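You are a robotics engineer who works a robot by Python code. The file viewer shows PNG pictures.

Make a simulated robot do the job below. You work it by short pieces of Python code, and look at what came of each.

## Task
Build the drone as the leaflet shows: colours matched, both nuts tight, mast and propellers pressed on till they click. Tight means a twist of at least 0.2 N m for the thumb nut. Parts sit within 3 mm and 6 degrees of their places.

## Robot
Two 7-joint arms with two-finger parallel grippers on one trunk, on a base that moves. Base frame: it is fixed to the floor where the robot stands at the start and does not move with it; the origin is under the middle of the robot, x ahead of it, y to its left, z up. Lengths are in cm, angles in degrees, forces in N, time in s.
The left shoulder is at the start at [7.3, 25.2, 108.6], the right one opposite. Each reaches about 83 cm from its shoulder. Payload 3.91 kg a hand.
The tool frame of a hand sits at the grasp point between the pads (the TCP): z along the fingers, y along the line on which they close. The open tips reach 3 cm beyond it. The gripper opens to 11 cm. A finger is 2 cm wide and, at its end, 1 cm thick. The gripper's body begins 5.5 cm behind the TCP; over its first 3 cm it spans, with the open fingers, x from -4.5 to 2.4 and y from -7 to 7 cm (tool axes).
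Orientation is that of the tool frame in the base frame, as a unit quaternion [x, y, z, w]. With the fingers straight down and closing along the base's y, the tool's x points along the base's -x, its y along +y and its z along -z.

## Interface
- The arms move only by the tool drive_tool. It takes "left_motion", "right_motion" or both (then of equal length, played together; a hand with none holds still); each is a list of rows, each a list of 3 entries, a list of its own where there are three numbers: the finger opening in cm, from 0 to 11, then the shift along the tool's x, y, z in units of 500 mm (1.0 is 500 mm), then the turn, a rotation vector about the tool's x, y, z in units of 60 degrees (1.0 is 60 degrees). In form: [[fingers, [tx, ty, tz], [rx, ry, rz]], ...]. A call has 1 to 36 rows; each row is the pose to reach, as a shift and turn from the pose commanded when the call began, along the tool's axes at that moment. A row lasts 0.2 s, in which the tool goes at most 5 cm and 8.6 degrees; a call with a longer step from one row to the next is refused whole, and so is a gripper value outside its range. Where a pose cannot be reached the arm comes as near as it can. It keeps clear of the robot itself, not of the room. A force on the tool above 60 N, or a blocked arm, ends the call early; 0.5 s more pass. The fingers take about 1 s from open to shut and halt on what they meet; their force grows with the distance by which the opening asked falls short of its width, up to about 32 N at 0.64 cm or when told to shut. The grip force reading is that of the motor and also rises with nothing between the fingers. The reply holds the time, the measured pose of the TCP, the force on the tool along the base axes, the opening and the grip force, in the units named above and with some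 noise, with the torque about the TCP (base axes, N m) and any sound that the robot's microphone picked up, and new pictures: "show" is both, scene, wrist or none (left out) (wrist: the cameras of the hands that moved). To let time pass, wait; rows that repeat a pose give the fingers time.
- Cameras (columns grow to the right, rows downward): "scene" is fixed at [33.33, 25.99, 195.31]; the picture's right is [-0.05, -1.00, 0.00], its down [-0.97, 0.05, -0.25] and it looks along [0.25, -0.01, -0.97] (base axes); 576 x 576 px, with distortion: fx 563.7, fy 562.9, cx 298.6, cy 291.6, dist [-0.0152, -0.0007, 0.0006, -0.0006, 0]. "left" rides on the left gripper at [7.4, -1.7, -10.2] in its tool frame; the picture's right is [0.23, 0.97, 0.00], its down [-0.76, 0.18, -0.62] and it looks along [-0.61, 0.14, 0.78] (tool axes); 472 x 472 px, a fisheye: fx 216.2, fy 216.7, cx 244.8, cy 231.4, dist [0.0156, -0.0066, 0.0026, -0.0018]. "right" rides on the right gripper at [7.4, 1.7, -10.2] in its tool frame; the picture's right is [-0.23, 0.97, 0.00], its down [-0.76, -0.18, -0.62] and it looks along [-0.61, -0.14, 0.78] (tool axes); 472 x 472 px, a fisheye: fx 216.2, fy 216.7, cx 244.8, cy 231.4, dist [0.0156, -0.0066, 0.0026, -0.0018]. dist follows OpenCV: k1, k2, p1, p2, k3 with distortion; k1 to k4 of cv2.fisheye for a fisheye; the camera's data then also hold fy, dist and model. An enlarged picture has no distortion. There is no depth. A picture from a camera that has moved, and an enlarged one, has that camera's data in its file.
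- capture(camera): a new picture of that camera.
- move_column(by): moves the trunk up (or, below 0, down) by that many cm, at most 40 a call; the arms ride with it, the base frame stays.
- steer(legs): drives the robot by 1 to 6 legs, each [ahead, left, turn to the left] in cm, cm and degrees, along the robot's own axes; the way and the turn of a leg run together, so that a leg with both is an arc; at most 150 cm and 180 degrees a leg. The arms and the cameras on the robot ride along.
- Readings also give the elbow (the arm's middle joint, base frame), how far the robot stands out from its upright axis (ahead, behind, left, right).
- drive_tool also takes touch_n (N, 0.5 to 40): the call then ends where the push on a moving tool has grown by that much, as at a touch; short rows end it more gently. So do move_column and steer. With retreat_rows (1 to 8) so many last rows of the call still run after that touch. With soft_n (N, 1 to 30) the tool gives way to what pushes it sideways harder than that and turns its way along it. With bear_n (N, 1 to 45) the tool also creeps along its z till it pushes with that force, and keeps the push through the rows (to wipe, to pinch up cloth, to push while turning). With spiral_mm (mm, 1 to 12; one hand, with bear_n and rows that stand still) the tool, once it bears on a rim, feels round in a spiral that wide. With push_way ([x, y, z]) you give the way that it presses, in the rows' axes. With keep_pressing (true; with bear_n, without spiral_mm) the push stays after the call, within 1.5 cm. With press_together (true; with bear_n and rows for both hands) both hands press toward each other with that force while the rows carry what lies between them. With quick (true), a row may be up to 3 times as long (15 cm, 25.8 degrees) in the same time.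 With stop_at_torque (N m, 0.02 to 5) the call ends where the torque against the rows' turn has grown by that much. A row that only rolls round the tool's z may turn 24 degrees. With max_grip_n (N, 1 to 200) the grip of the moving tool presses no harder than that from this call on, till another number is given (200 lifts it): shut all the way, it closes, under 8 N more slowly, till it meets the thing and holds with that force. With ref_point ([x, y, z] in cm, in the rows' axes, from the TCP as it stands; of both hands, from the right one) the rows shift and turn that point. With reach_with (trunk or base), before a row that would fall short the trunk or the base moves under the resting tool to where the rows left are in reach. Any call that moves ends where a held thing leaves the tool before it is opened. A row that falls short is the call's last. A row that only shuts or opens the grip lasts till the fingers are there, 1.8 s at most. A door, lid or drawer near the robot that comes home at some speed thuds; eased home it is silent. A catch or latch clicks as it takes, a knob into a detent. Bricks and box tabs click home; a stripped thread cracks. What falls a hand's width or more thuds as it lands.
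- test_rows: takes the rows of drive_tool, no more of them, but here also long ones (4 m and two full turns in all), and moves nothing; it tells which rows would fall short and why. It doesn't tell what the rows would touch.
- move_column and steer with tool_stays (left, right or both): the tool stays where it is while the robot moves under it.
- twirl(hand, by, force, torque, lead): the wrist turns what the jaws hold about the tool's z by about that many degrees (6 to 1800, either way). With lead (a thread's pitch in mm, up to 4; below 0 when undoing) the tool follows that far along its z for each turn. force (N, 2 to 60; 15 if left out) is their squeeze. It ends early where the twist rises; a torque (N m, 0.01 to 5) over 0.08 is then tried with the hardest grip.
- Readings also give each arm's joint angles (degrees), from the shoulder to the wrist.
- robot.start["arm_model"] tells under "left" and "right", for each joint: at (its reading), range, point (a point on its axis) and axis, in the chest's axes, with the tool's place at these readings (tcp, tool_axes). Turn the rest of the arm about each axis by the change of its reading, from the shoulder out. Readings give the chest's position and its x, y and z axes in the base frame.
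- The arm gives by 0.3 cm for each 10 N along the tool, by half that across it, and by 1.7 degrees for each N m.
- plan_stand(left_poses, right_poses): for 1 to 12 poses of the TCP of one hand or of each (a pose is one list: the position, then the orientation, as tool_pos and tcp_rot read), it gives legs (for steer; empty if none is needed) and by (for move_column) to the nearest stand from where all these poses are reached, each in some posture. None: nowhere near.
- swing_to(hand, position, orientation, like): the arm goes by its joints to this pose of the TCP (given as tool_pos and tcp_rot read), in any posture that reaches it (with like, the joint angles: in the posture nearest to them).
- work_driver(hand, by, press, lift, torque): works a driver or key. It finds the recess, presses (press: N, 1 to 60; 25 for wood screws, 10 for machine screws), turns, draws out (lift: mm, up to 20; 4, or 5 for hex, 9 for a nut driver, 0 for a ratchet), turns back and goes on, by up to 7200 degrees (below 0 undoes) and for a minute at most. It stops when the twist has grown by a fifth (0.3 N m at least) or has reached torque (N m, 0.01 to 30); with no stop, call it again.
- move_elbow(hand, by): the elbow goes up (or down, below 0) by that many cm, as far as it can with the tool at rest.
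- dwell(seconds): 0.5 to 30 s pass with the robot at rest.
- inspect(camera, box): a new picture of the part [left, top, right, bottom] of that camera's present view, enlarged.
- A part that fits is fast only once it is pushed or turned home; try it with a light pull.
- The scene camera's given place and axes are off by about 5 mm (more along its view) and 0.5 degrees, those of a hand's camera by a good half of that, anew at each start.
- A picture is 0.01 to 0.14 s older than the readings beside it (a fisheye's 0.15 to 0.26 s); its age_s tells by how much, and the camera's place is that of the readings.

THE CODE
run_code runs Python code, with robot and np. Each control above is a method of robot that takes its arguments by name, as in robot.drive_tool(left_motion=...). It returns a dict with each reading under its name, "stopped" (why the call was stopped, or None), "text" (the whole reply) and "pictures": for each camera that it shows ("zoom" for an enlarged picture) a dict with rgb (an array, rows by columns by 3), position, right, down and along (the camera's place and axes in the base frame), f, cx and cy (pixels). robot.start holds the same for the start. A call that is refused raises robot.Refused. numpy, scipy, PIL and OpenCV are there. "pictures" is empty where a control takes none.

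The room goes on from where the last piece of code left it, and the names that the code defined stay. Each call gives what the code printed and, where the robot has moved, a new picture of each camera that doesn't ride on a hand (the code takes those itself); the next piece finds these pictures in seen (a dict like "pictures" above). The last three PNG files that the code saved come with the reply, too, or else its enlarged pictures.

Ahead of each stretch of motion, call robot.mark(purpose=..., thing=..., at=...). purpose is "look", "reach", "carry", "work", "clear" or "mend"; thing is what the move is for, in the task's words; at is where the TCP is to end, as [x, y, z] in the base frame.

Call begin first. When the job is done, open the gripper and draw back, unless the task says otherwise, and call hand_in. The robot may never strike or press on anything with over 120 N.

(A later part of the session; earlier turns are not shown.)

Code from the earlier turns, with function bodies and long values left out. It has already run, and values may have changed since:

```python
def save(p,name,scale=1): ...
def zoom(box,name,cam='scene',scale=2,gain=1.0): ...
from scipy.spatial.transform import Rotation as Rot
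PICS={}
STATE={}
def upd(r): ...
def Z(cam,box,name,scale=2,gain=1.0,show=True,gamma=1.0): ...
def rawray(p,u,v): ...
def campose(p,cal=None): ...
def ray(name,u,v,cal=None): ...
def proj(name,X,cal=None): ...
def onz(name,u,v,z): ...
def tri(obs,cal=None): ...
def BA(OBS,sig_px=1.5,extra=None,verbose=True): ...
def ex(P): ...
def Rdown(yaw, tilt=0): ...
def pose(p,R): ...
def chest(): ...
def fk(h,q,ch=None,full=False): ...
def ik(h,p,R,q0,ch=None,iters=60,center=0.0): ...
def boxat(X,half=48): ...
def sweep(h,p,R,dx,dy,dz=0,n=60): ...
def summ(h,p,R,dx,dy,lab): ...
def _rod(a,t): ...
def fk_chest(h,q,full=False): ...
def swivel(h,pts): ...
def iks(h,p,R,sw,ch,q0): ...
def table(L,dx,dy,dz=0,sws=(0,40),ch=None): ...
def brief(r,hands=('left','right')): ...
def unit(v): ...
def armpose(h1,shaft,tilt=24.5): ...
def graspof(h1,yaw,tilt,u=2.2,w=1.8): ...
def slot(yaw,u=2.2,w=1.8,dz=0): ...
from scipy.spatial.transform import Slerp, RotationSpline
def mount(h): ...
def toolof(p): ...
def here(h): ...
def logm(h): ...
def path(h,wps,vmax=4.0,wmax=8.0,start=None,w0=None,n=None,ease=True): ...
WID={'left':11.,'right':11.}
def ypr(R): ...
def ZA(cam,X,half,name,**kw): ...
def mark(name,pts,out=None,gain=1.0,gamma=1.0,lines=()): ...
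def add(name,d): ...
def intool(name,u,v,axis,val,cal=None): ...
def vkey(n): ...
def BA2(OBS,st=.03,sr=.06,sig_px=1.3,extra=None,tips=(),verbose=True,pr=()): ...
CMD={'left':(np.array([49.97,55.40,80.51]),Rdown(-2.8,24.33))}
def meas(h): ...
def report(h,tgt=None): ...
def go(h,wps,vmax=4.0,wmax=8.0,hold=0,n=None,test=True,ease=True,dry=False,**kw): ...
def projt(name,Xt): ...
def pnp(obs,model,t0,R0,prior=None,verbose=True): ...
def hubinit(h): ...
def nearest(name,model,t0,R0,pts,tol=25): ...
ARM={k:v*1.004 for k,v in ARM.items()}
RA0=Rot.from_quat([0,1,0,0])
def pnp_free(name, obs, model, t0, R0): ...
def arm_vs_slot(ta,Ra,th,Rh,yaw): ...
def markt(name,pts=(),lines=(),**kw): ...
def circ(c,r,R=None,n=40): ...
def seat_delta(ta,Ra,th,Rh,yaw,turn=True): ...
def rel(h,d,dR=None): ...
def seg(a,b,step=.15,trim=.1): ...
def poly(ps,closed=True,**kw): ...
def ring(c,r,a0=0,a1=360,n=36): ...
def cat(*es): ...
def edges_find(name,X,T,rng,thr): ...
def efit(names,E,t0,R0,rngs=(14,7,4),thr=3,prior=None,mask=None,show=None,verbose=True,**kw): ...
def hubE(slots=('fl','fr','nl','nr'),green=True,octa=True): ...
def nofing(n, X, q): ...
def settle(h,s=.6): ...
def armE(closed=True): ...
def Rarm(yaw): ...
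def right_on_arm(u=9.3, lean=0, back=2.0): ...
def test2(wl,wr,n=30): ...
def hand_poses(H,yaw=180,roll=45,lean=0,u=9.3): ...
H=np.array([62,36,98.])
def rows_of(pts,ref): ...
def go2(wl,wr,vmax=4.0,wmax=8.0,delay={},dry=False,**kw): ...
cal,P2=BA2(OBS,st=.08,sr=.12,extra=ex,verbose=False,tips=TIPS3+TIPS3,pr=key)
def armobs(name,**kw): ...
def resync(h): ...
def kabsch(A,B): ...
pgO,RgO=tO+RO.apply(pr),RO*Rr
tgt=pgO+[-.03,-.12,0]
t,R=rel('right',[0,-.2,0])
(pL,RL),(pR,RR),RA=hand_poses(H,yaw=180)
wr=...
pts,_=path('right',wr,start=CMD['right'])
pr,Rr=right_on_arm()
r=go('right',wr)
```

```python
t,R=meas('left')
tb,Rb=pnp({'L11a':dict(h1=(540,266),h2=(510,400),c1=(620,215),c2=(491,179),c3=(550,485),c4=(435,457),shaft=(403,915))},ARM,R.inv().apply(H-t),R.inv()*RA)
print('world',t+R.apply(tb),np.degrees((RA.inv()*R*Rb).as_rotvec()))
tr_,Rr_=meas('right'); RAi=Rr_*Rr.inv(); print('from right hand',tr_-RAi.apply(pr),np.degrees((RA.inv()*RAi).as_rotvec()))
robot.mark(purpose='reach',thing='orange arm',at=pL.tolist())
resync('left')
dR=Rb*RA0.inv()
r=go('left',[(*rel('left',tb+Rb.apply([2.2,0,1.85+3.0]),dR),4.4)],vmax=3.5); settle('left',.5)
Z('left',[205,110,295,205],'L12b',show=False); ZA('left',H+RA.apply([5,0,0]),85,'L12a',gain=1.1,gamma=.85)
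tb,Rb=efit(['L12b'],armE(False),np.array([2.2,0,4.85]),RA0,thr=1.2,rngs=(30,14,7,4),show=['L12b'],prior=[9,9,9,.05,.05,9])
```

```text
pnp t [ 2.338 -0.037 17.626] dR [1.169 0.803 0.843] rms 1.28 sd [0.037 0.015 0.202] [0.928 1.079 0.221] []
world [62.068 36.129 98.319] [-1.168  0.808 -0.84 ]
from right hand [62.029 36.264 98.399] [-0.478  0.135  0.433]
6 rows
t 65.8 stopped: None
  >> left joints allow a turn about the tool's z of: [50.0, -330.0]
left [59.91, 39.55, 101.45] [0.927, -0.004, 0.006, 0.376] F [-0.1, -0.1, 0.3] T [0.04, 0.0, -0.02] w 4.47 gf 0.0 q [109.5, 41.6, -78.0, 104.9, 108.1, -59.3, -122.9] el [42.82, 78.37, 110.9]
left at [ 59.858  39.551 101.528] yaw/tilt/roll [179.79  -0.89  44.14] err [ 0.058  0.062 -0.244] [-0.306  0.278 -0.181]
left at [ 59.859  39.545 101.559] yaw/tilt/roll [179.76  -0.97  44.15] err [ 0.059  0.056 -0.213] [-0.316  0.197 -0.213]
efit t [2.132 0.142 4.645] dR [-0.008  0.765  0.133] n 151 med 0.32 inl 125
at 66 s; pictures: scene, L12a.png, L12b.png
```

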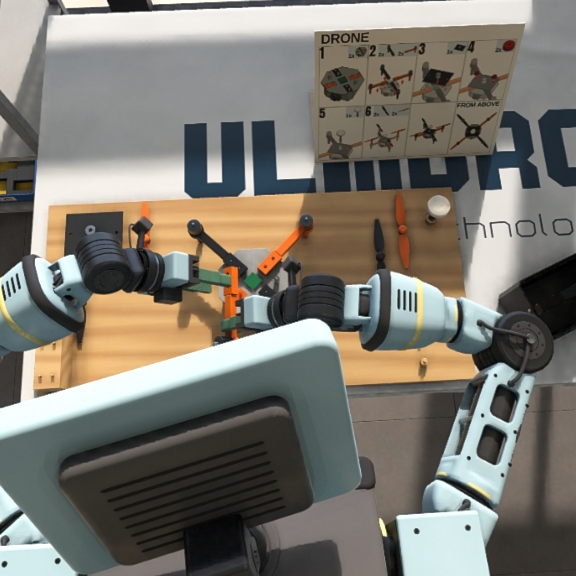

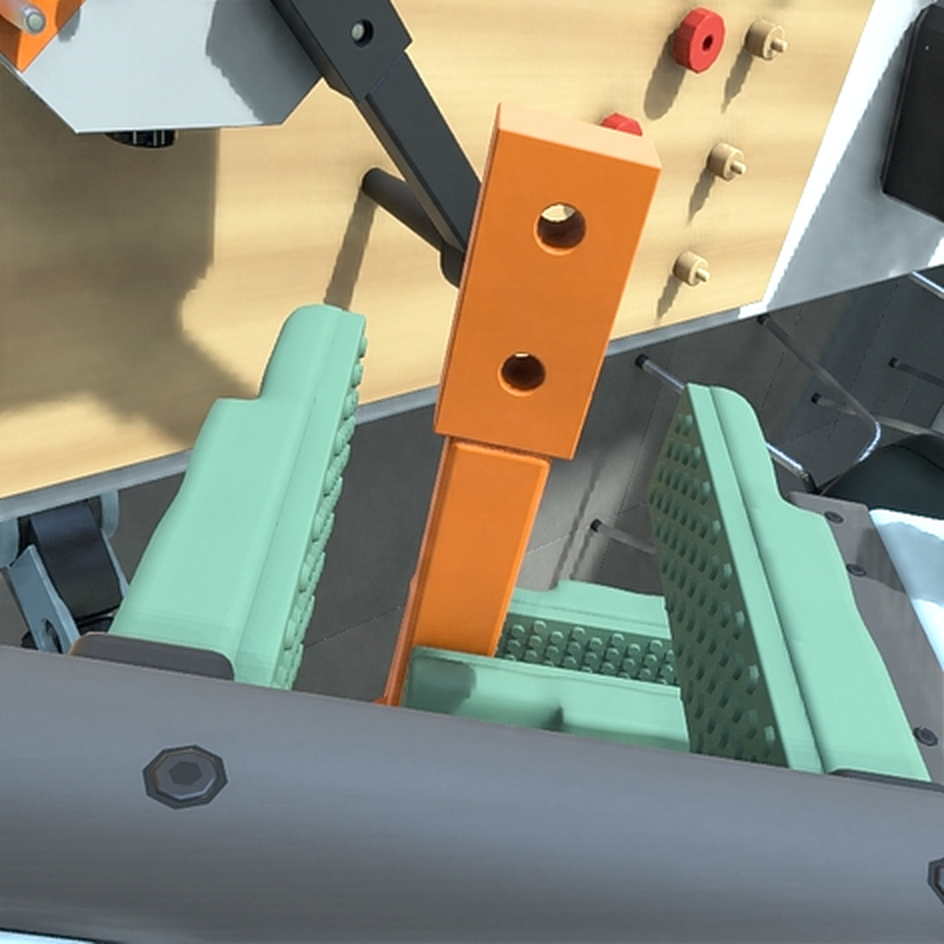

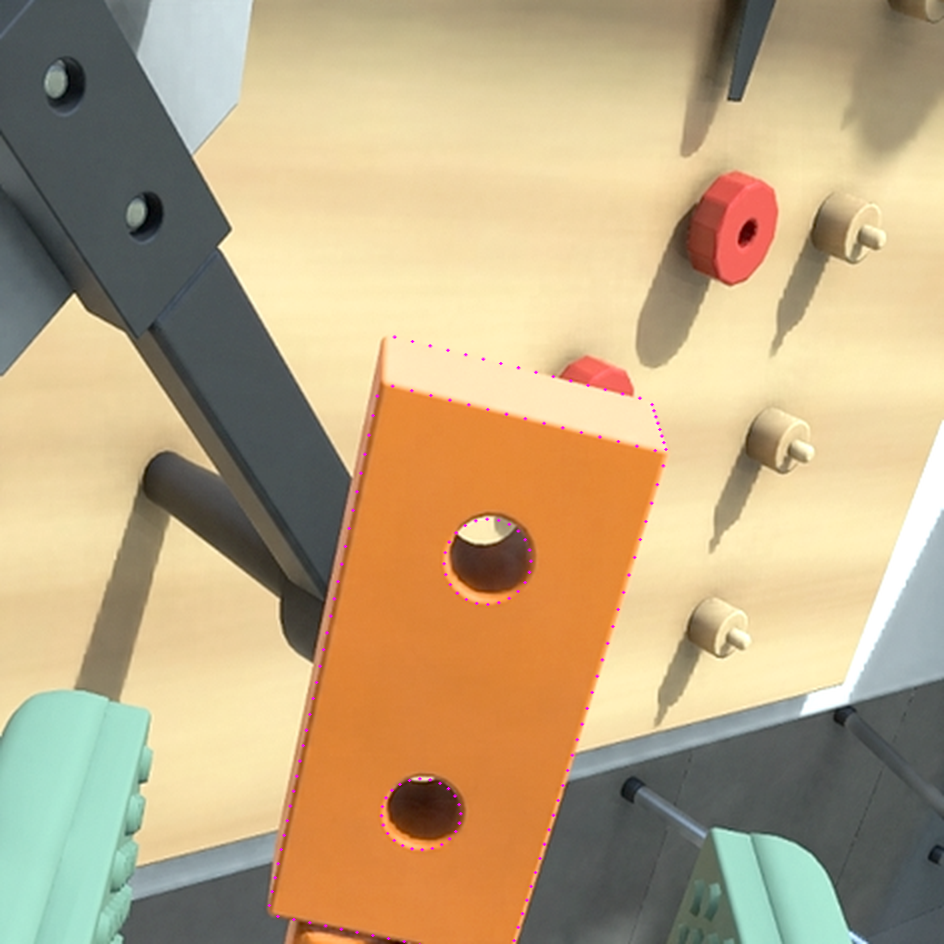

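```python
r=go('left',[(*rel('left',[-.07,.14,2.75]),4.0)],vmax=1.2,touch_n=8)
Z('left',[205,140,295,235],'L13b',show=False)
tb,Rb=efit(['L13b'],armE(False),np.array([2.2,0,1.9]),RA0,thr=1.2,rngs=(30,14,7,4),show=['L13b'],prior=[9,9,9,.05,.05,9])
```

```text
4 rows
t 68.1 stopped: None
  >> left joints allow a turn about the tool's z of: [50.0, -330.0]
left [59.83, 37.56, 99.68] [0.927, -0.005, 0.007, 0.376] F [0.0, -0.9, -0.8] T [0.02, -0.03, 0.02] w 4.05 gf 0.0 q [107.9, 38.9, -79.2, 104.5, 105.0, -57.1, -121.2] el [43.62, 77.14, 110.16]
left at [59.801 37.571 99.704] yaw/tilt/roll [179.8   -0.98  44.23] err [ 0.034  0.087 -0.18 ] [-0.394  0.187 -0.172]
efit t [ 2.315 -0.033  1.826] dR [0.011 0.023 0.026] n 152 med 0.63 inl 124
at 68 s; pictures: scene, L13b.png
```

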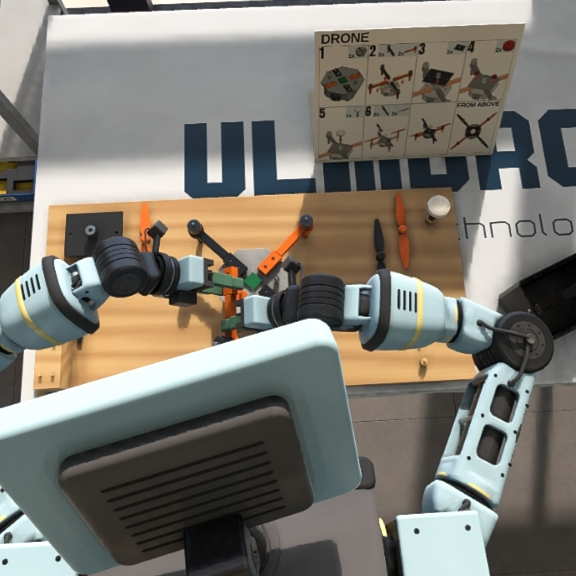

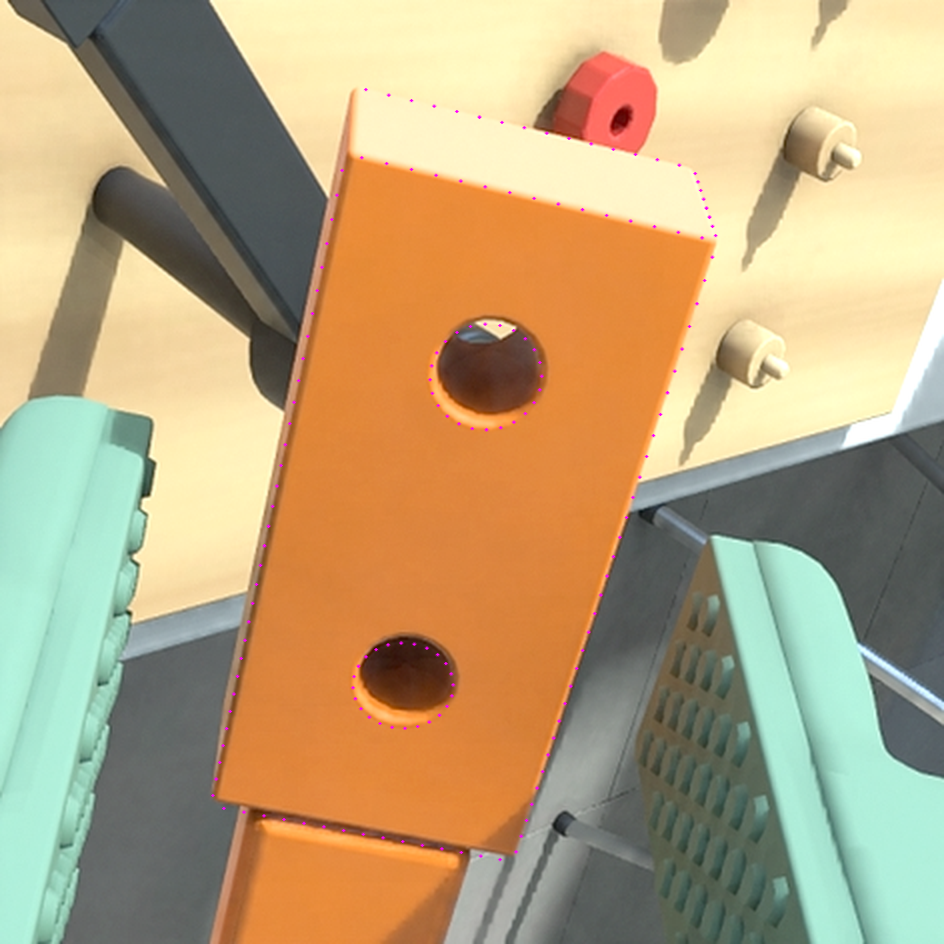

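```python
t,R=CMD['left']; r=go('left',[(t,R,0)],n=1,ease=False,test=False); print(STATE['right_ft_force'])
assert 2.2<STATE['left_width']<2.5 and STATE['left_finger_force']>25
robot.mark(purpose='clear',thing='orange arm',at=(pR+RR.apply([0,0,-6])).tolist())
t,R=CMD['right']; r=go('right',[(t,R,3.4)],n=1,ease=False,test=False)
Z('left',[205,140,295,235],'L14b',show=False)
ta,Ra=efit(['L14b'],armE(),tb,Rb,thr=1.2,rngs=(14,7,4),show=['L14b'],prior=[9,9,9,.05,.05,9])
```

```text
1 rows
t 68.9 stopped: None
  >> left_mean force: [0.04, 0.16, 0.35]
  >> right_mean force: [0.14, 0.03, -0.72]
  >> left joints allow a turn about the tool's z of: [50.0, -330.0]
left [59.84, 37.55, 99.67] [0.927, -0.005, 0.007, 0.376] F [0.1, 0.1, -0.1] T [0.03, 0.0, 0.01] w 2.34 gf 31.8 q [107.9, 38.9, -79.2, 104.5, 105.0, -57.1, -121.2] el [43.75, 76.86, 109.65]
left at [59.811 37.566 99.699] yaw/tilt/roll [179.8   -0.98  44.23] err [ 0.044  0.082 -0.185] [-0.398  0.188 -0.17 ]
[0.3, 0.6, -0.5]
1 rows
t 69.5 stopped: None
  >> left_mean force: [-0.07, 0.06, 0.38]
  >> right_mean force: [0.09, 0.18, -0.33]
  >> right joints allow a turn about the tool's z of: [90.0, -250.0]
right [52.7, 34.34, 99.28] [0.923, -0.001, -0.002, -0.386] F [1.0, -0.5, -0.2] T [0.01, 0.05, -0.01] w 3.39 gf 0.1 q [104.5, 35.3, -77.7, 117.6, -88.6, 54.3, 79.2] el [45.11, -8.57, 108.31]
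right at [52.73  34.345 99.41 ] yaw/tilt/roll [179.92   0.22 -45.42] err [0.03  0.233 0.47 ] [ 0.423  0.223 -0.083]
efit t [ 2.264 -0.027  1.901] dR [-0.009  0.541 -0.001] n 125 med 0.37 inl 108
at 70 s; pictures: scene, L14b.png
```

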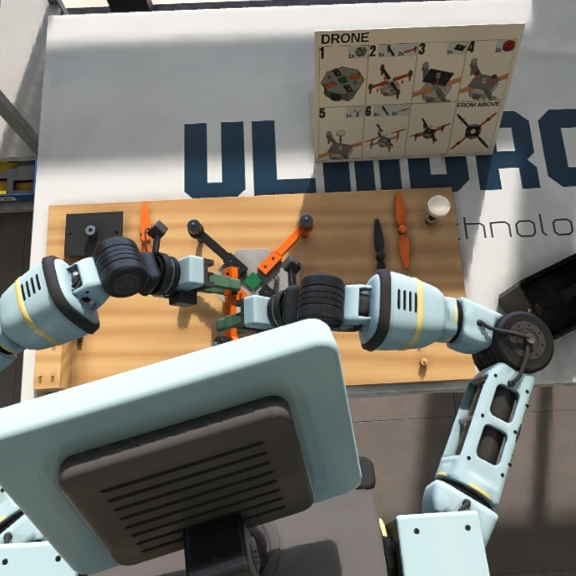

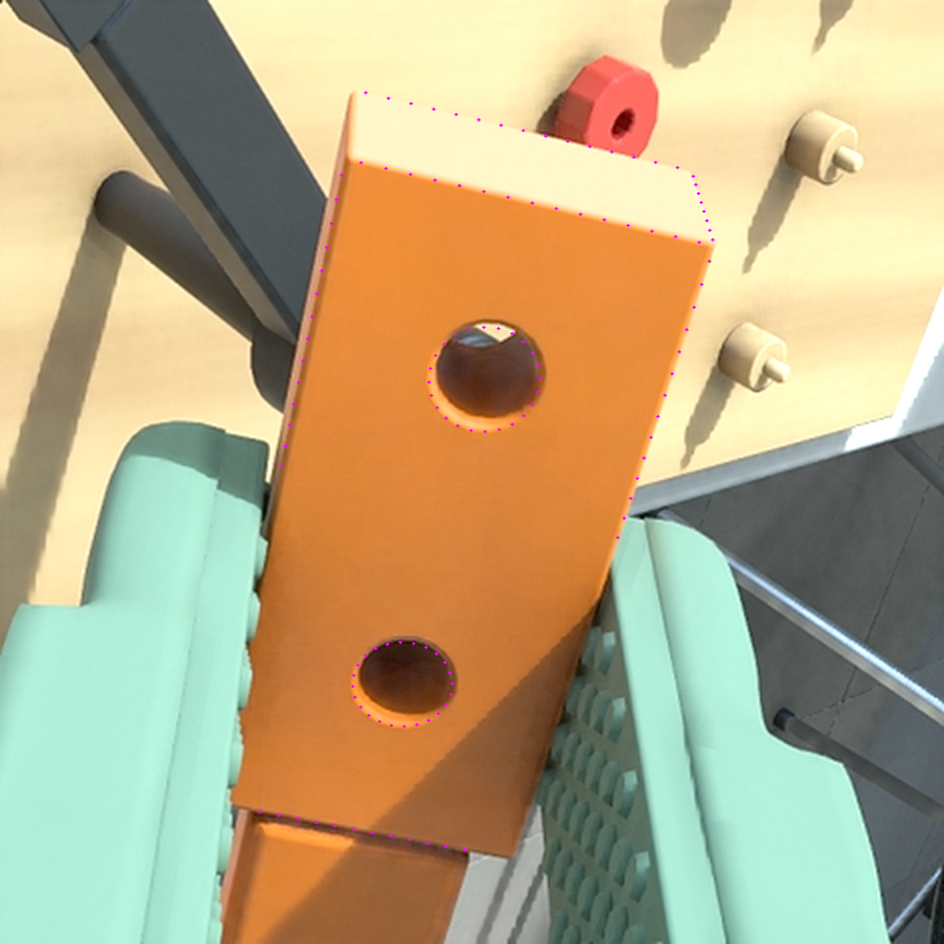

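```python
resync('left'); resync('right'); t,R=CMD['right']; tl,Rl=CMD['left']
HC=np.array([65.17,32.66,82.07])
ps,Rs=slot(135,u=2.26,w=1.9,dz=1.9); print(ps)
robot.mark(purpose='carry',thing='orange arm',at=slot(135)[0].tolist())
wr=[(t+R.apply([0,0,-6]),R,3.6),(np.array([52,15,103]),Rdown(-150)*Rot.from_euler('x',-10,degrees=True),4),(np.array([52,5,98]),Rdown(-120),4.2)]
wl=[(ps+[0,.5,8],Rdown(142),0),(ps+[0,0,3],Rs,0),(ps,Rs,0)]
pts,_=path('left',wl,start=CMD['left'])
for p,R_,w in pts[::2]: print(p,'foot',p+R_.apply([-10.5,0,9.3]))
r=go2(wl,wr,delay={'left':4}); settle('left',.8)
Z('left',[135,35,365,265],'L15a',show=False); Z('left',[205,140,295,235],'L15b',show=False)
th,Rh=hubinit('left')
th,Rh=efit(['L15a','L15b'],hubE(('nl',)),th,Rh,rngs=(25,12,6,4),mask=nofing,show=['L15a'])
ta,Ra=efit(['L15b'],armE(),ta,Ra,thr=1.2,rngs=(14,7,4),show=['L15b'],prior=[9,9,9,.05,.05,9]); arm_vs_slot(ta,Ra,th,Rh,135)
t,R=meas('left'); print(t+R.apply(th))
```

```text
[60.885 36.945 87.27 ]
[59.937 37.563 99.647] foot [49.411 31.92  92.292]
[60.388 37.554 99.193] foot [49.726 35.342 90.352]
[60.705 37.527 98.094] foot [50.574 38.941 88.497]
[60.867 37.477 96.303] foot [51.895 42.448 86.735]
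[60.885 36.978 91.14 ] foot [53.317 44.257 81.84 ]
[60.885 36.945 87.27 ] foot [53.46 44.37 77.97]
15 rows
t 73.2 stopped: None
  >> left joints allow a turn about the tool's z of: [20.0, -320.0]
  >> right joints allow a turn about the tool's z of: [170.0, -170.0]
left [60.79, 36.73, 87.39] [0.925, -0.381, -0.001, 0.0] F [-0.3, -0.1, -0.4] T [-0.03, -0.03, -0.01] w 2.34 gf 32.1 q [114.2, 16.0, -99.1, 88.7, 87.7, -80.2, -152.0] el [48.57, 64.75, 111.38]
right [52.07, 4.64, 97.92] [0.865, 0.502, 0.0, 0.002] F [-0.3, -0.3, -0.2] T [0.0, 0.02, -0.01] w 4.18 gf 0.0 q [120.8, 63.4, -88.3, 123.6, -86.0, 93.5, 0.5] el [34.34, -20.5, 114.88]
left at [60.744 36.783 87.427] yaw/tilt/roll [135.22   0.13   0.08] err [-0.141 -0.163  0.157] [0.038 0.145 0.217]
right at [52.106  4.653 97.999] yaw/tilt/roll [-119.81    0.13    0.29] err [ 0.106 -0.347 -0.001] [-0.26  -0.188  0.187]
left at [60.753 36.791 87.442] yaw/tilt/roll [135.23   0.13   0.08] err [-0.132 -0.154  0.172] [0.04  0.148 0.231]
efit t [ 5.918 -0.152  5.26 ] dR [ 0.111 -0.249 -0.341] n 196 med 0.33 inl 183
efit t [ 2.268 -0.025  1.895] dR [0.004 0.04  0.14 ] n 118 med 0.41 inl 94
h1 bottom minus pin foot (along, across, up) [-0.16   0.113  2.012]
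h2 bottom minus pin foot (along, across, up) [-0.16   0.101  1.982]
turn of arm in slot axes (roll,pitch,yaw) [ 0.182  0.721 -0.273]
[65.048 32.735 82.168]
at 74 s; pictures: scene, L15a.png, L15b.png
```

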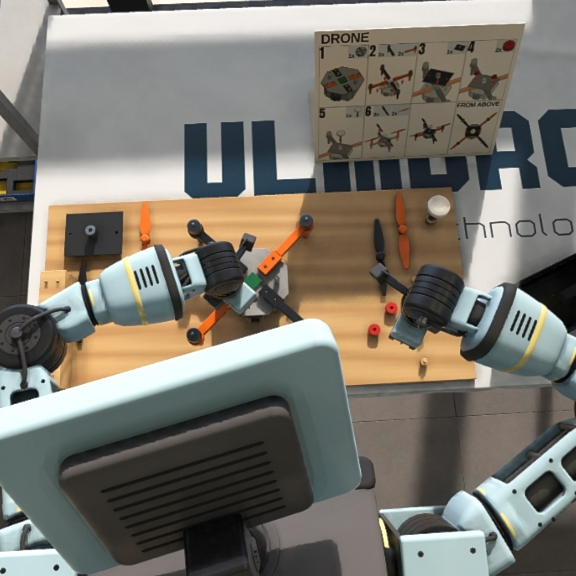

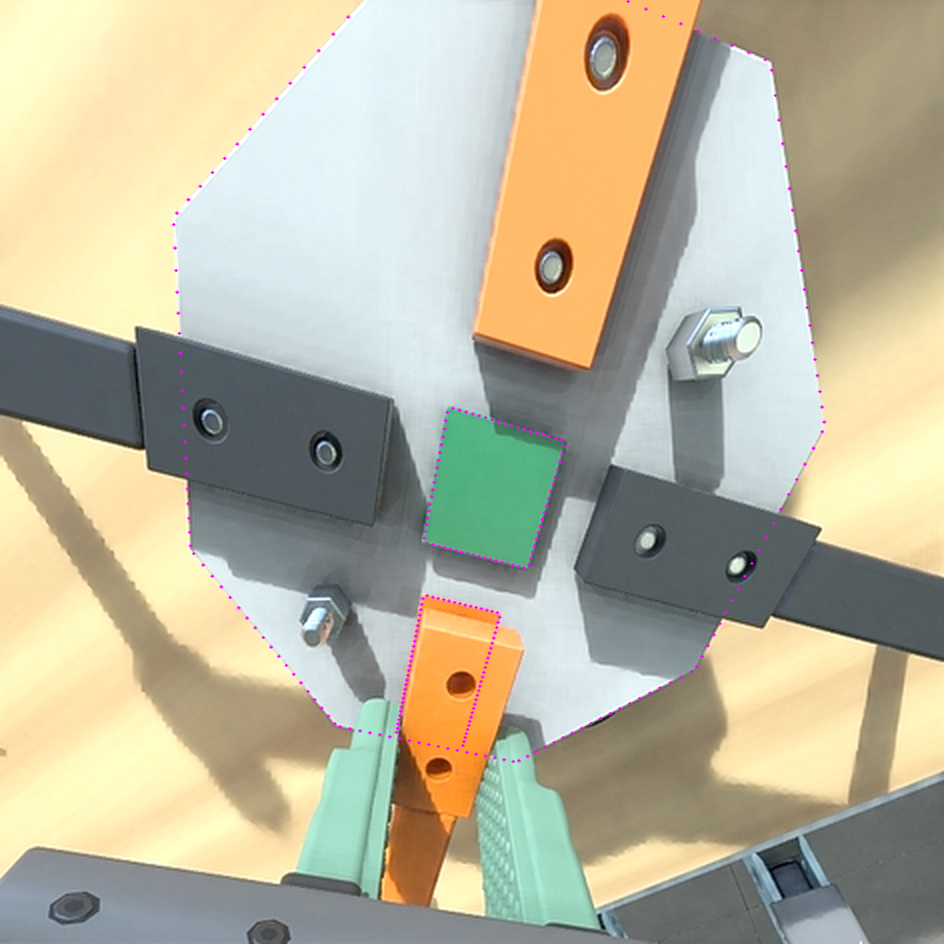

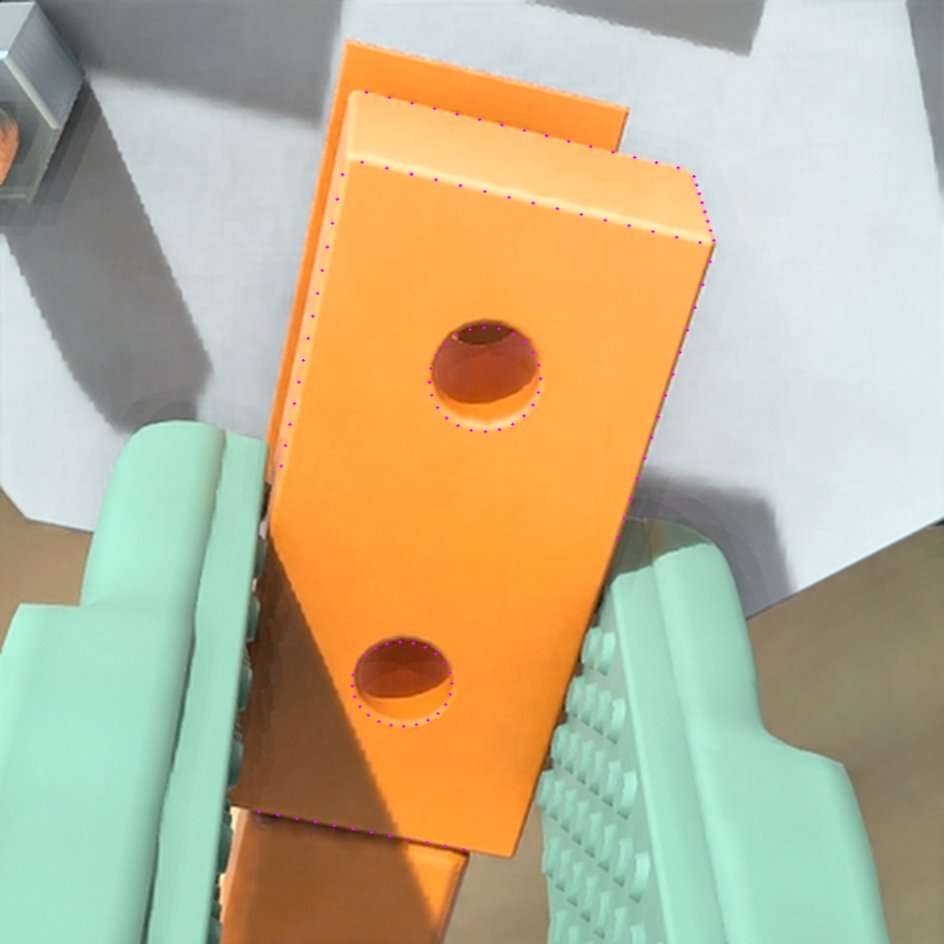

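```python
d,dR,up=seat_delta(ta,Ra,th,Rh,135,turn=False)
r=go('left',[(*rel('left',d+up*1.4),0)],n=2,ease=False); settle('left',.5)
Z('left',[135,35,365,265],'L16a',show=False); Z('left',[205,140,295,235],'L16b',show=False)
th,Rh=efit(['L16a','L16b'],hubE(('nl',)),th-(d+up*1.4),Rh,rngs=(14,7,4),mask=nofing); arm_vs_slot(ta,Ra,th,Rh,135)
d,dR,up=seat_delta(ta,Ra,th,Rh,135,turn=False); hgt=-d@up; lat=d+up*hgt; m0=meas('left')[0]; print(lat,hgt)
if np.linalg.norm(lat)<.16:
    r=go('left',[(*rel('left',lat*.7-up*.2),0),(*rel('left',lat*.7-up*(hgt+.25)),0)],vmax=.25,touch_n=6)
    print('went',meas('left')[0]-m0)
    Z('left',[135,35,365,265],'L17a',show=False); Z('left',[205,140,295,235],'L17b',gain=1.0,gamma=.9)
    t6,R6=efit(['L17a','L17b'],hubE(('nl',)),th+[0,0,meas('left')[0][2]-m0[2]],Rh,rngs=(20,10,4),mask=nofing); arm_vs_slot(ta,Ra,t6,R6,135)
```

```text
2 rows
t 74.7 stopped: None
  >> left joints allow a turn about the tool's z of: [20.0, -320.0]
left [60.69, 37.02, 86.72] [0.925, -0.381, -0.001, 0.0] F [-0.2, 0.3, 0.1] T [-0.03, -0.04, -0.01] w 2.34 gf 32.0 q [113.6, 16.4, -99.4, 89.0, 87.1, -79.7, -152.0] el [49.01, 64.87, 111.21]
left at [60.628 37.146 86.786] yaw/tilt/roll [135.21   0.13   0.05] err [-0.22   0.011  0.112] [0.053 0.131 0.206]
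left at [60.626 37.131 86.797] yaw/tilt/roll [135.21   0.13   0.06] err [-0.222 -0.005  0.123] [0.049 0.139 0.206]
efit t [6.189 0.017 4.629] dR [ 0.028  0.113 -0.061] n 192 med 0.43 inl 160
h1 bottom minus pin foot (along, across, up) [ 0.107 -0.059  1.388]
h2 bottom minus pin foot (along, across, up) [ 0.107 -0.073  1.363]
turn of arm in slot axes (roll,pitch,yaw) [ 0.21   0.608 -0.334]
[0.107 0.066 0.   ] 1.3754375498769265
9 rows
t 77.7 stopped: stopped in row 9 (left hand): the force on the tool changed by as much as was asked; the commanded pose now lies on the row's line, as far along as the tool got
  >> left joints allow a turn about the tool's z of: [20.0, -340.0]
  >> stopped in row 9 (left hand): the force on the tool changed by as much as was asked; the commanded pose now lies on the row's line, as far along as the tool got
left [60.75, 36.95, 85.45] [0.924, -0.382, 0.001, 0.001] F [0.5, -0.9, 0.5] T [-0.1, -0.09, 0.02] w 2.34 gf 32.2 q [112.3, 16.2, -99.8, 88.4, 85.9, -78.8, -152.2] el [48.82, 65.06, 110.71]
left at [60.72  37.001 85.497] yaw/tilt/roll [135.11  -0.09  -0.  ] err [-0.153 -0.053  0.449] [-0.062 -0.066  0.106]
went [ 0.093 -0.13  -1.3  ]
efit t [ 6.066 -0.02   3.47 ] dR [-0.038 -0.765 -0.003] n 155 med 0.46 inl 135
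h1 bottom minus pin foot (along, across, up) [-0.013 -0.017  0.179]
h2 bottom minus pin foot (along, across, up) [-0.014 -0.031  0.121]
turn of arm in slot axes (roll,pitch,yaw) [ 0.172  1.372 -0.335]
at 78 s; pictures: scene, L17b.png
```

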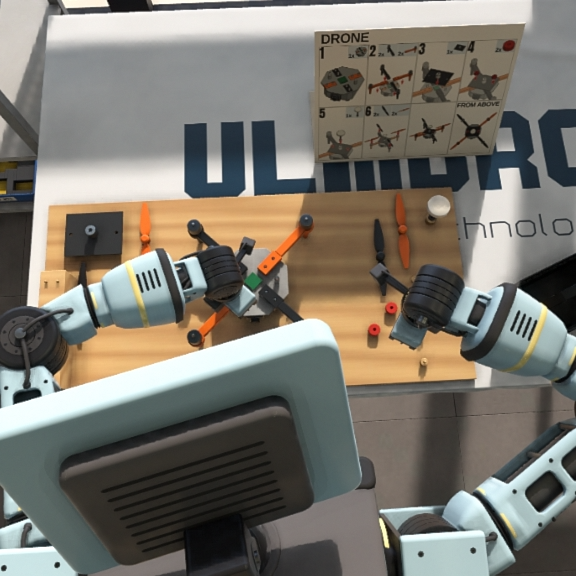

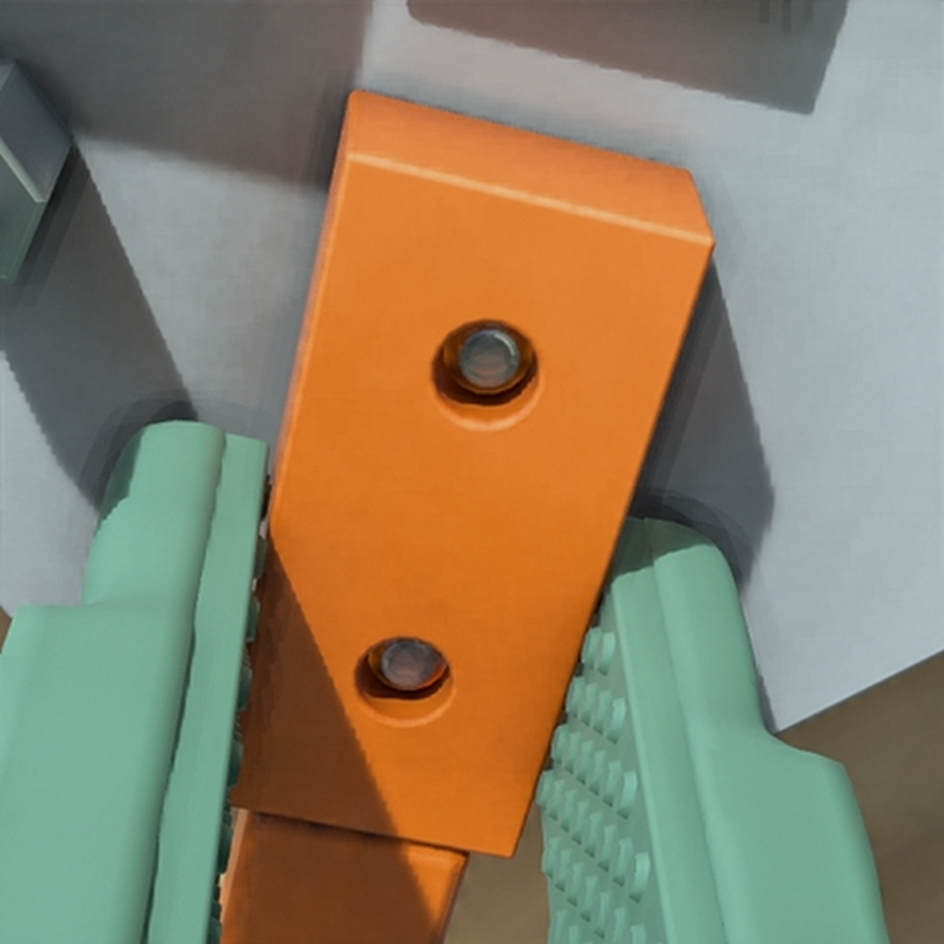

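```python
robot.mark(purpose='clear',thing='orange arm',at=(CMD['left'][0]+[0,0,5]).tolist())
t,R=CMD['left']; r=go('left',[(t+[0,0,.05],R,3.7)],n=1,ease=False,test=False)
Z('left',[135,35,365,265],'L18a',gain=1.0,gamma=.9)
for k in P2:
    if k.startswith(('plate','nut','p')) and not k.startswith('pin'): print(k,P2[k])
pP=np.array([79.1,67.65,81.1])
robot.mark(purpose='reach',thing='top plate',at=pP.tolist())
r=go('left',[(t+[0,0,4.5],R,3.9),(np.array([66,52,93]),Rdown(-205),4.2),(pP+[-5,0,9],Rdown(-180),4.4)],vmax=4.2)
r=robot.steer(legs=[[5,0,0]]); brief(r); print(STATE['robot x, y, heading']); settle('left',.6); resync('left'); resync('right')
save(PICS['left'],'left.png',2)
```

```text
1 rows
t 78.2 stopped: None
  >> left joints allow a turn about the tool's z of: [20.0, -340.0]
left [60.75, 37.2, 85.44] [0.924, -0.382, -0.003, 0.002] F [0.5, 0.0, -0.2] T [0.0, 0.0, -0.01] w 3.66 gf 0.0 q [112.2, 16.2, -99.6, 88.0, 86.3, -79.0, -152.7] el [48.98, 64.88, 110.72]
left at [60.818 37.175 85.528] yaw/tilt/roll [135.11   0.26   0.31] err [ 0.099  0.173 -0.019] [ 0.025  0.467 -0.   ]
nut1 [59.33   3.502 77.669]
peg4 [47.406 -2.291 78.061]
peg3 [53.385 -2.299 78.058]
peg2 [59.416 -2.323 78.061]
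plate_h [79.198 62.631 77.88 ]
plate_boss [79.174 67.621 80.048]
plate_c [84.114 61.376 77.868]
plate_c2 [74.19  61.339 77.869]
nut2 [54.801  7.566 77.696]
pbr_top [71.125  4.77  77.889]
por_top [77.111 -0.729 77.551]
pol_top [77.367 56.396 77.987]
plate_h2 [79.126 72.579 77.982]
plate_c3 [84.069 73.903 77.922]
pbl_top [64.115 70.077 77.74 ]
11 rows
t 80.9 stopped: None
  >> left joints allow a turn about the tool's z of: [10.0, -330.0]
left [74.15, 67.79, 90.32] [1.0, 0.0, -0.001, -0.001] F [-0.6, 0.2, -0.6] T [0.03, 0.03, 0.0] w 4.37 gf 0.1 q [114.9, 36.8, -95.3, 58.3, 92.0, -83.9, -159.0] el [44.98, 76.11, 112.3]
left at [74.11  67.811 90.34 ] yaw/tilt/roll [179.99   0.11  -0.1 ] err [0.01  0.161 0.24 ] [ 0.103  0.108 -0.011]
t 82.1 stopped: None
left [79.24, 67.95, 90.09] [1.0, 0.0, -0.004, -0.002] F [-0.1, 0.2, -0.1] T [0.01, 0.02, 0.0] w 4.37 gf 0.1 q [114.9, 36.6, -95.3, 57.8, 92.1, -84.2, -159.2] el [49.39, 76.06, 112.45]
right [57.24, 4.75, 97.89] [0.866, 0.5, 0.0, 0.004] F [0.0, 0.4, -0.2] T [0.04, 0.03, 0.02] w 4.18 gf 0.0 q [120.7, 63.4, -88.3, 123.6, -86.0, 93.5, 0.5] el [39.39, -20.4, 115.14]
[15.33, 33.15, 0.3]
left at [79.14  67.797 90.291] yaw/tilt/roll [179.99   0.45  -0.19] err [5.04  0.147 0.191] [ 0.193  0.449 -0.013]
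at 83 s; pictures: scene, L18a.png, left.png
```

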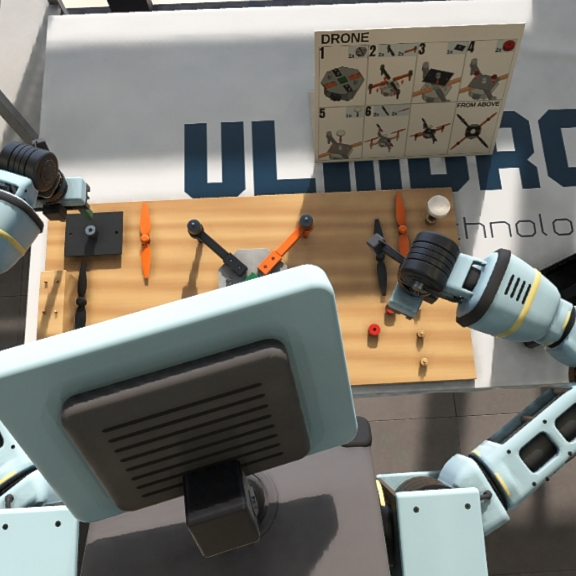

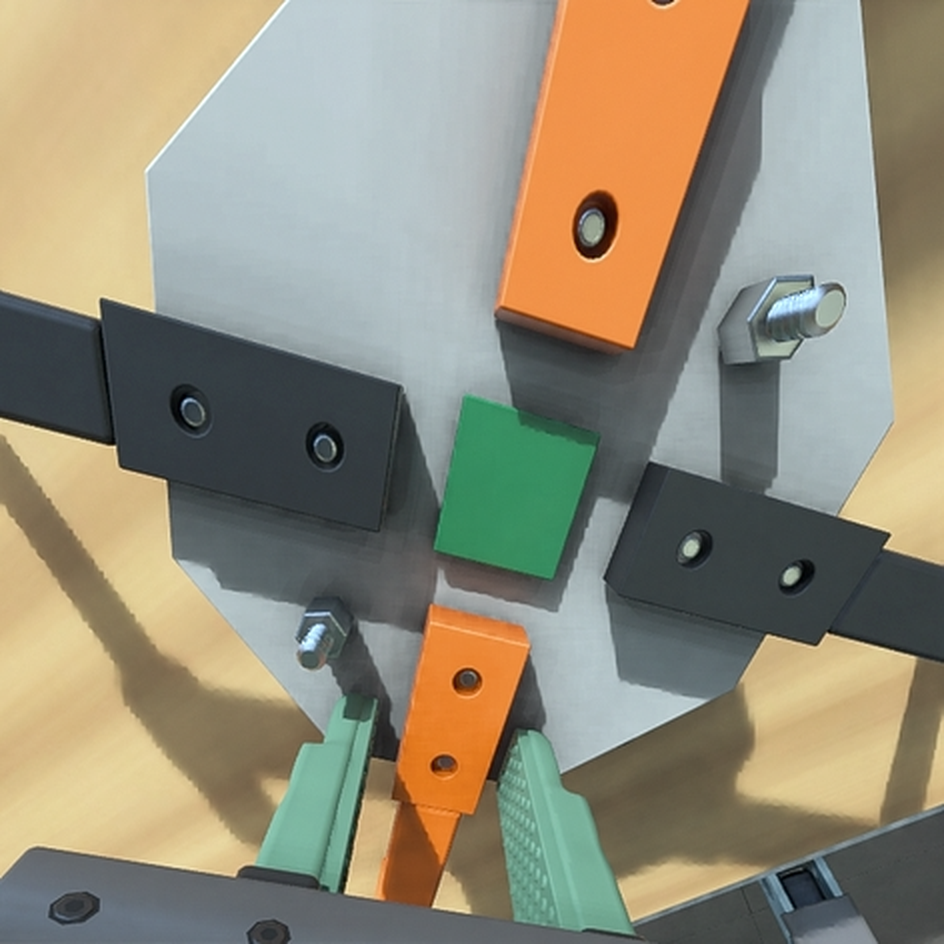

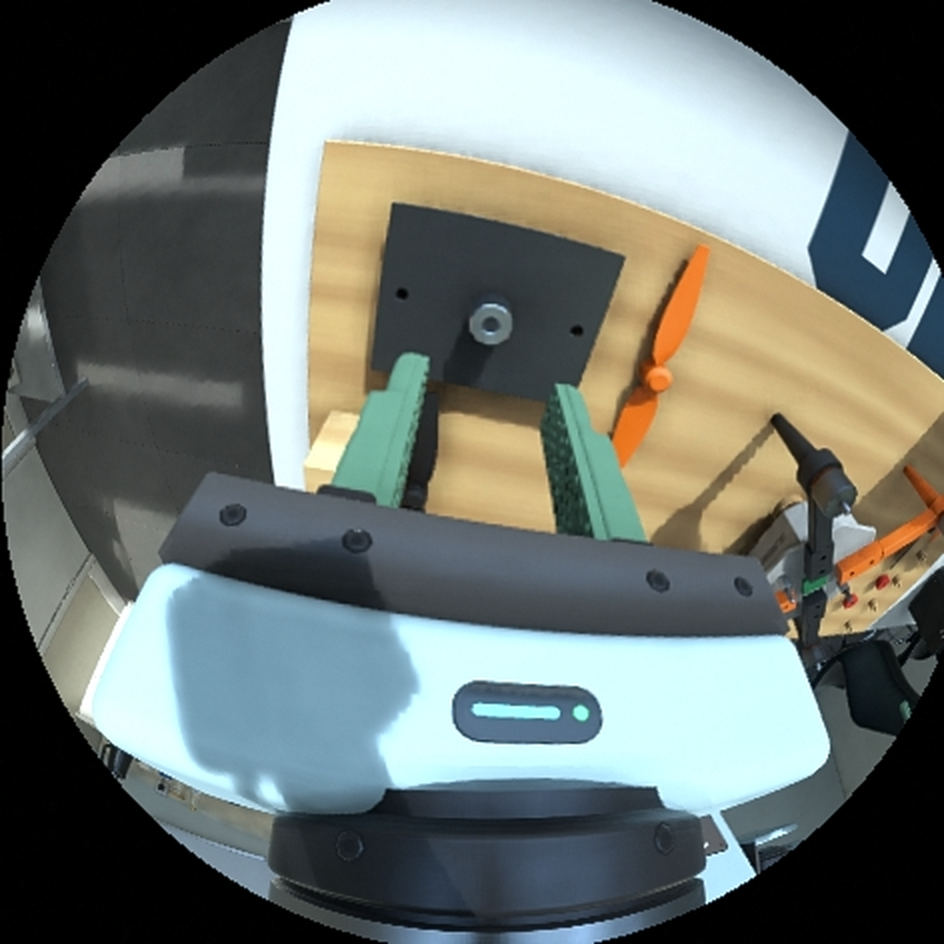

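```python
Z('left',[178,85,322,215],'L19a',gain=1.4,gamma=.7)
PL=dict(hx=4.99,hy=6.29,bz=2.15,br=1.05)
def plateE(boss=True,edges=(0,1,2,3),holes=True):
    hx,hy=PL['hx'],PL['hy']; c=[(hx,hy,0),(hx,-hy,0),(-hx,-hy,0),(-hx,hy,0)]
    es=[seg(c[i],c[(i+1)%4],step=.25) for i in edges]
    if holes: es+=[ring([0,5,0],.36,n=20),ring([0,-5,0],.36,n=20)]
    if boss: es+=[ring([0,0,PL['bz']],PL['br'])]
    return cat(*es)
t,R=meas('left')
tp,Rp=efit(['L19a'],plateE(),R.inv().apply(np.array([79.15,67.62,77.8])-t),R.inv(),rngs=(25,12,6,4),show=['L19a'],gain=1.4,gamma=.7)
print(t+R.apply(tp),(R*Rp).as_euler('ZYX',degrees=True))
```

```text
efit t [-0.149  0.181 12.673] dR [-0.633  0.243 -0.161] n 226 med 0.49 inl 189
[78.891 67.659 77.619] [ 0.166 -0.243 -0.632]
at 83 s; pictures: L19a.png
```

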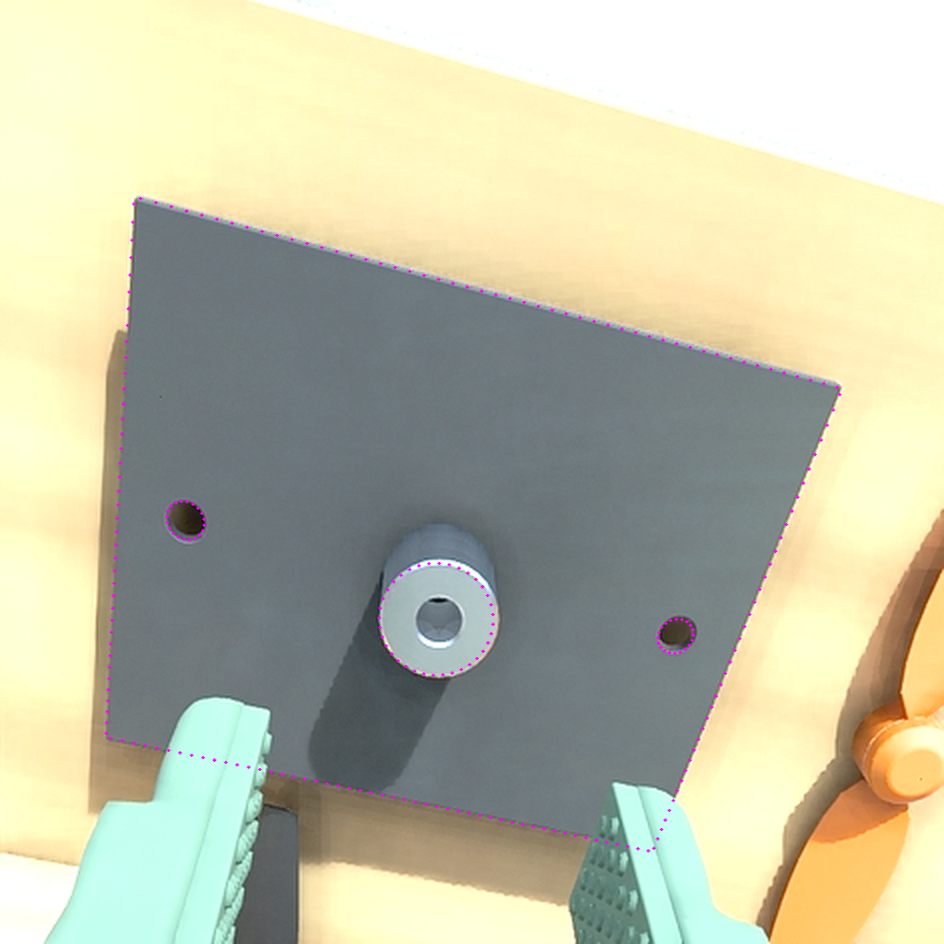

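```python
PL['br']=1.09
r=go('left',[(np.array([78.9,67.66,81.07]),Rdown(-180+.1),3.8)],vmax=3); settle('left',.5)
Z('left',[140,60,350,270],'L20a',show=False)
t,R=meas('left')
tp,Rp=efit(['L20a'],plateE(edges=(1,2,3,0)),R.inv().apply(np.array([78.9,67.66,77.62])-t),R.inv(),rngs=(25,12,6,4),show=['L20a'],gain=1.4,gamma=.7)
```

```text
5 rows
t 84.3 stopped: None
  >> left joints allow a turn about the tool's z of: [10.0, -330.0]
left [78.97, 68.03, 80.84] [1.0, 0.001, -0.002, 0.0] F [1.7, 0.2, 0.1] T [0.0, 0.01, -0.01] w 3.72 gf 0.1 q [105.2, 34.1, -94.4, 52.5, 88.9, -75.7, -161.4] el [49.73, 74.54, 107.57]
left at [78.917 68.024 80.94 ] yaw/tilt/roll [-179.96    0.21   -0.05] err [ 0.017  0.364 -0.13 ] [ 0.054  0.207 -0.063]
left at [78.907 68.01  80.945] yaw/tilt/roll [-179.97    0.21   -0.05] err [ 0.007  0.35  -0.125] [ 0.052  0.206 -0.074]
efit t [0.062 0.365 3.33 ] dR [-0.183  0.08  -0.312] n 227 med 0.35 inl 206
at 85 s; pictures: scene, L20a.png
```

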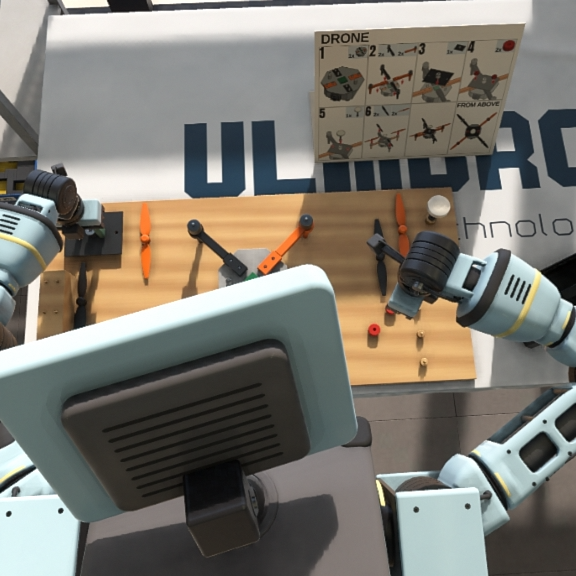

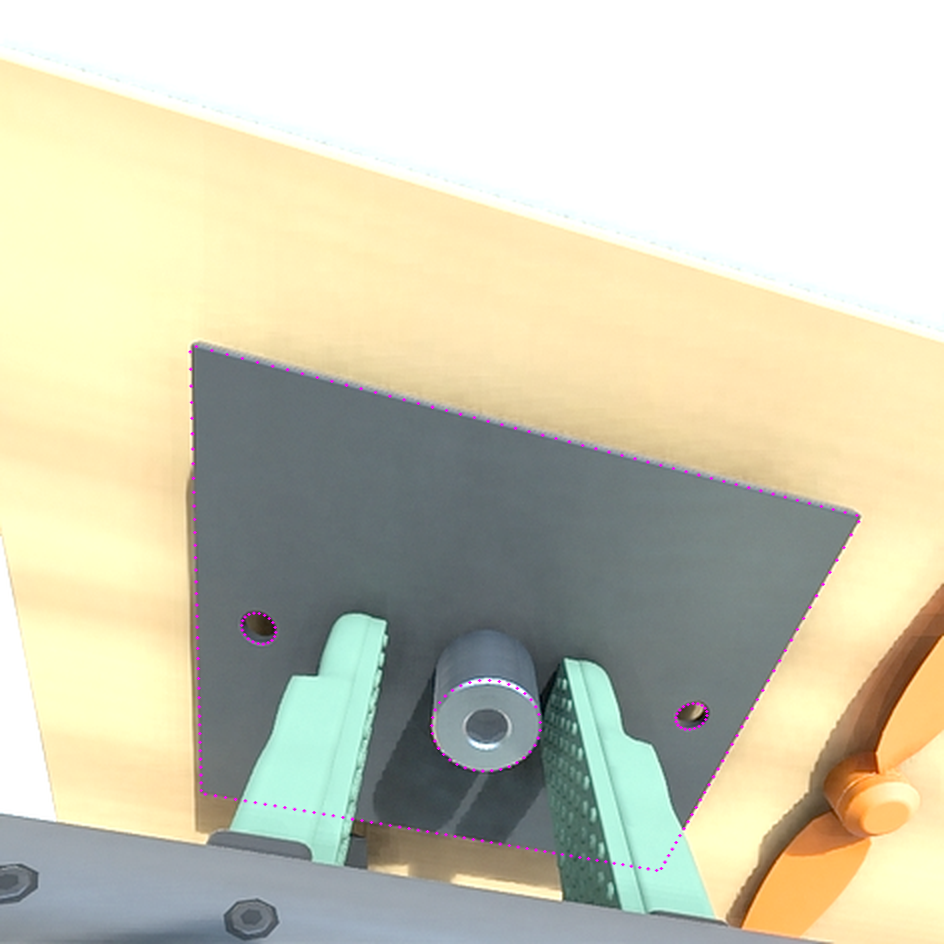

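```python
t,R=rel('left',[.05,.32,-.05])
r=robot.drive_tool(left_motion=rows_of([(t,R,3.4),(t,R,0)],CMD['left'])); brief(r,['left']); CMD['left']=(t,R); WID['left']=0
assert 1.9<STATE['left_width']<2.4
resync('left'); t,R=CMD['left']
ph=HC+[0,0,1.4+.3+3.35+2.2]; print(ph)
robot.mark(purpose='carry',thing='top plate',at=(ph-[0,0,2.2]).tolist())
r=go('left',[(t+[0,0,4],R,0),(np.array([75,59,93]),Rdown(-180),0),(ph+[.8,3,4],Rdown(-180),0),(ph,Rdown(-180),0)],vmax=3.5); settle('left',.8)
Z('left',[130,30,370,270],'L21a',gain=1.2,gamma=.75); save(PICS['left'],'left.png',2)
ZA('right',HC+[0,0,3],45,'R21',gain=1.2,gamma=.75)
```

```text
t 85.6 stopped: None
  >> left joints allow a turn about the tool's z of: [10.0, -330.0]
left [79.0, 67.72, 80.86] [1.0, 0.001, -0.002, 0.0] F [-0.7, 0.6, -1.0] T [-0.02, 0.01, 0.0] w 2.12 gf 31.7 q [105.2, 33.8, -94.3, 52.5, 88.8, -75.8, -161.0] el [49.82, 74.46, 107.95]
[65.17 32.66 89.32]
16 rows
t 89.1 stopped: None
  >> left joints allow a turn about the tool's z of: [60.0, -280.0]
left [65.4, 32.32, 89.42] [1.0, 0.0, 0.001, -0.001] F [0.2, -0.1, -0.5] T [-0.01, 0.01, 0.04] w 2.11 gf 32.0 q [114.1, 9.6, -95.8, 84.8, 87.9, -83.6, -104.8] el [54.75, 60.95, 112.19]
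left at [65.336 32.311 89.529] yaw/tilt/roll [-180.     -0.09   -0.11] err [ 0.166 -0.349  0.209] [ 0.11  -0.093  0.003]
left at [65.33  32.331 89.544] yaw/tilt/roll [179.99  -0.09  -0.11] err [ 0.16  -0.329  0.224] [ 0.106 -0.089 -0.008]
Traceback (most recent call last):
  File "code61", line 10, in <module>
    ZA('right',HC+[0,0,3],45,'R21',gain=1.2,gamma=.75)
    ~~^^^^^^^^^^^^^^^^^^^^^^^^^^^^^^^^^^^^^^^^^^^^^^^^
  File "code23", line 6, in ZA
    return Z(cam,[u-half,v-half,u+half,v+half],name,**kw)
  File "code6", line 13, in Z
    r=robot.inspect(camera=cam,box=[int(round(b)) for b in box])
Refused: -87 is not a number from 0 to 472
at 90 s; pictures: scene, L21a.png, left.png
```

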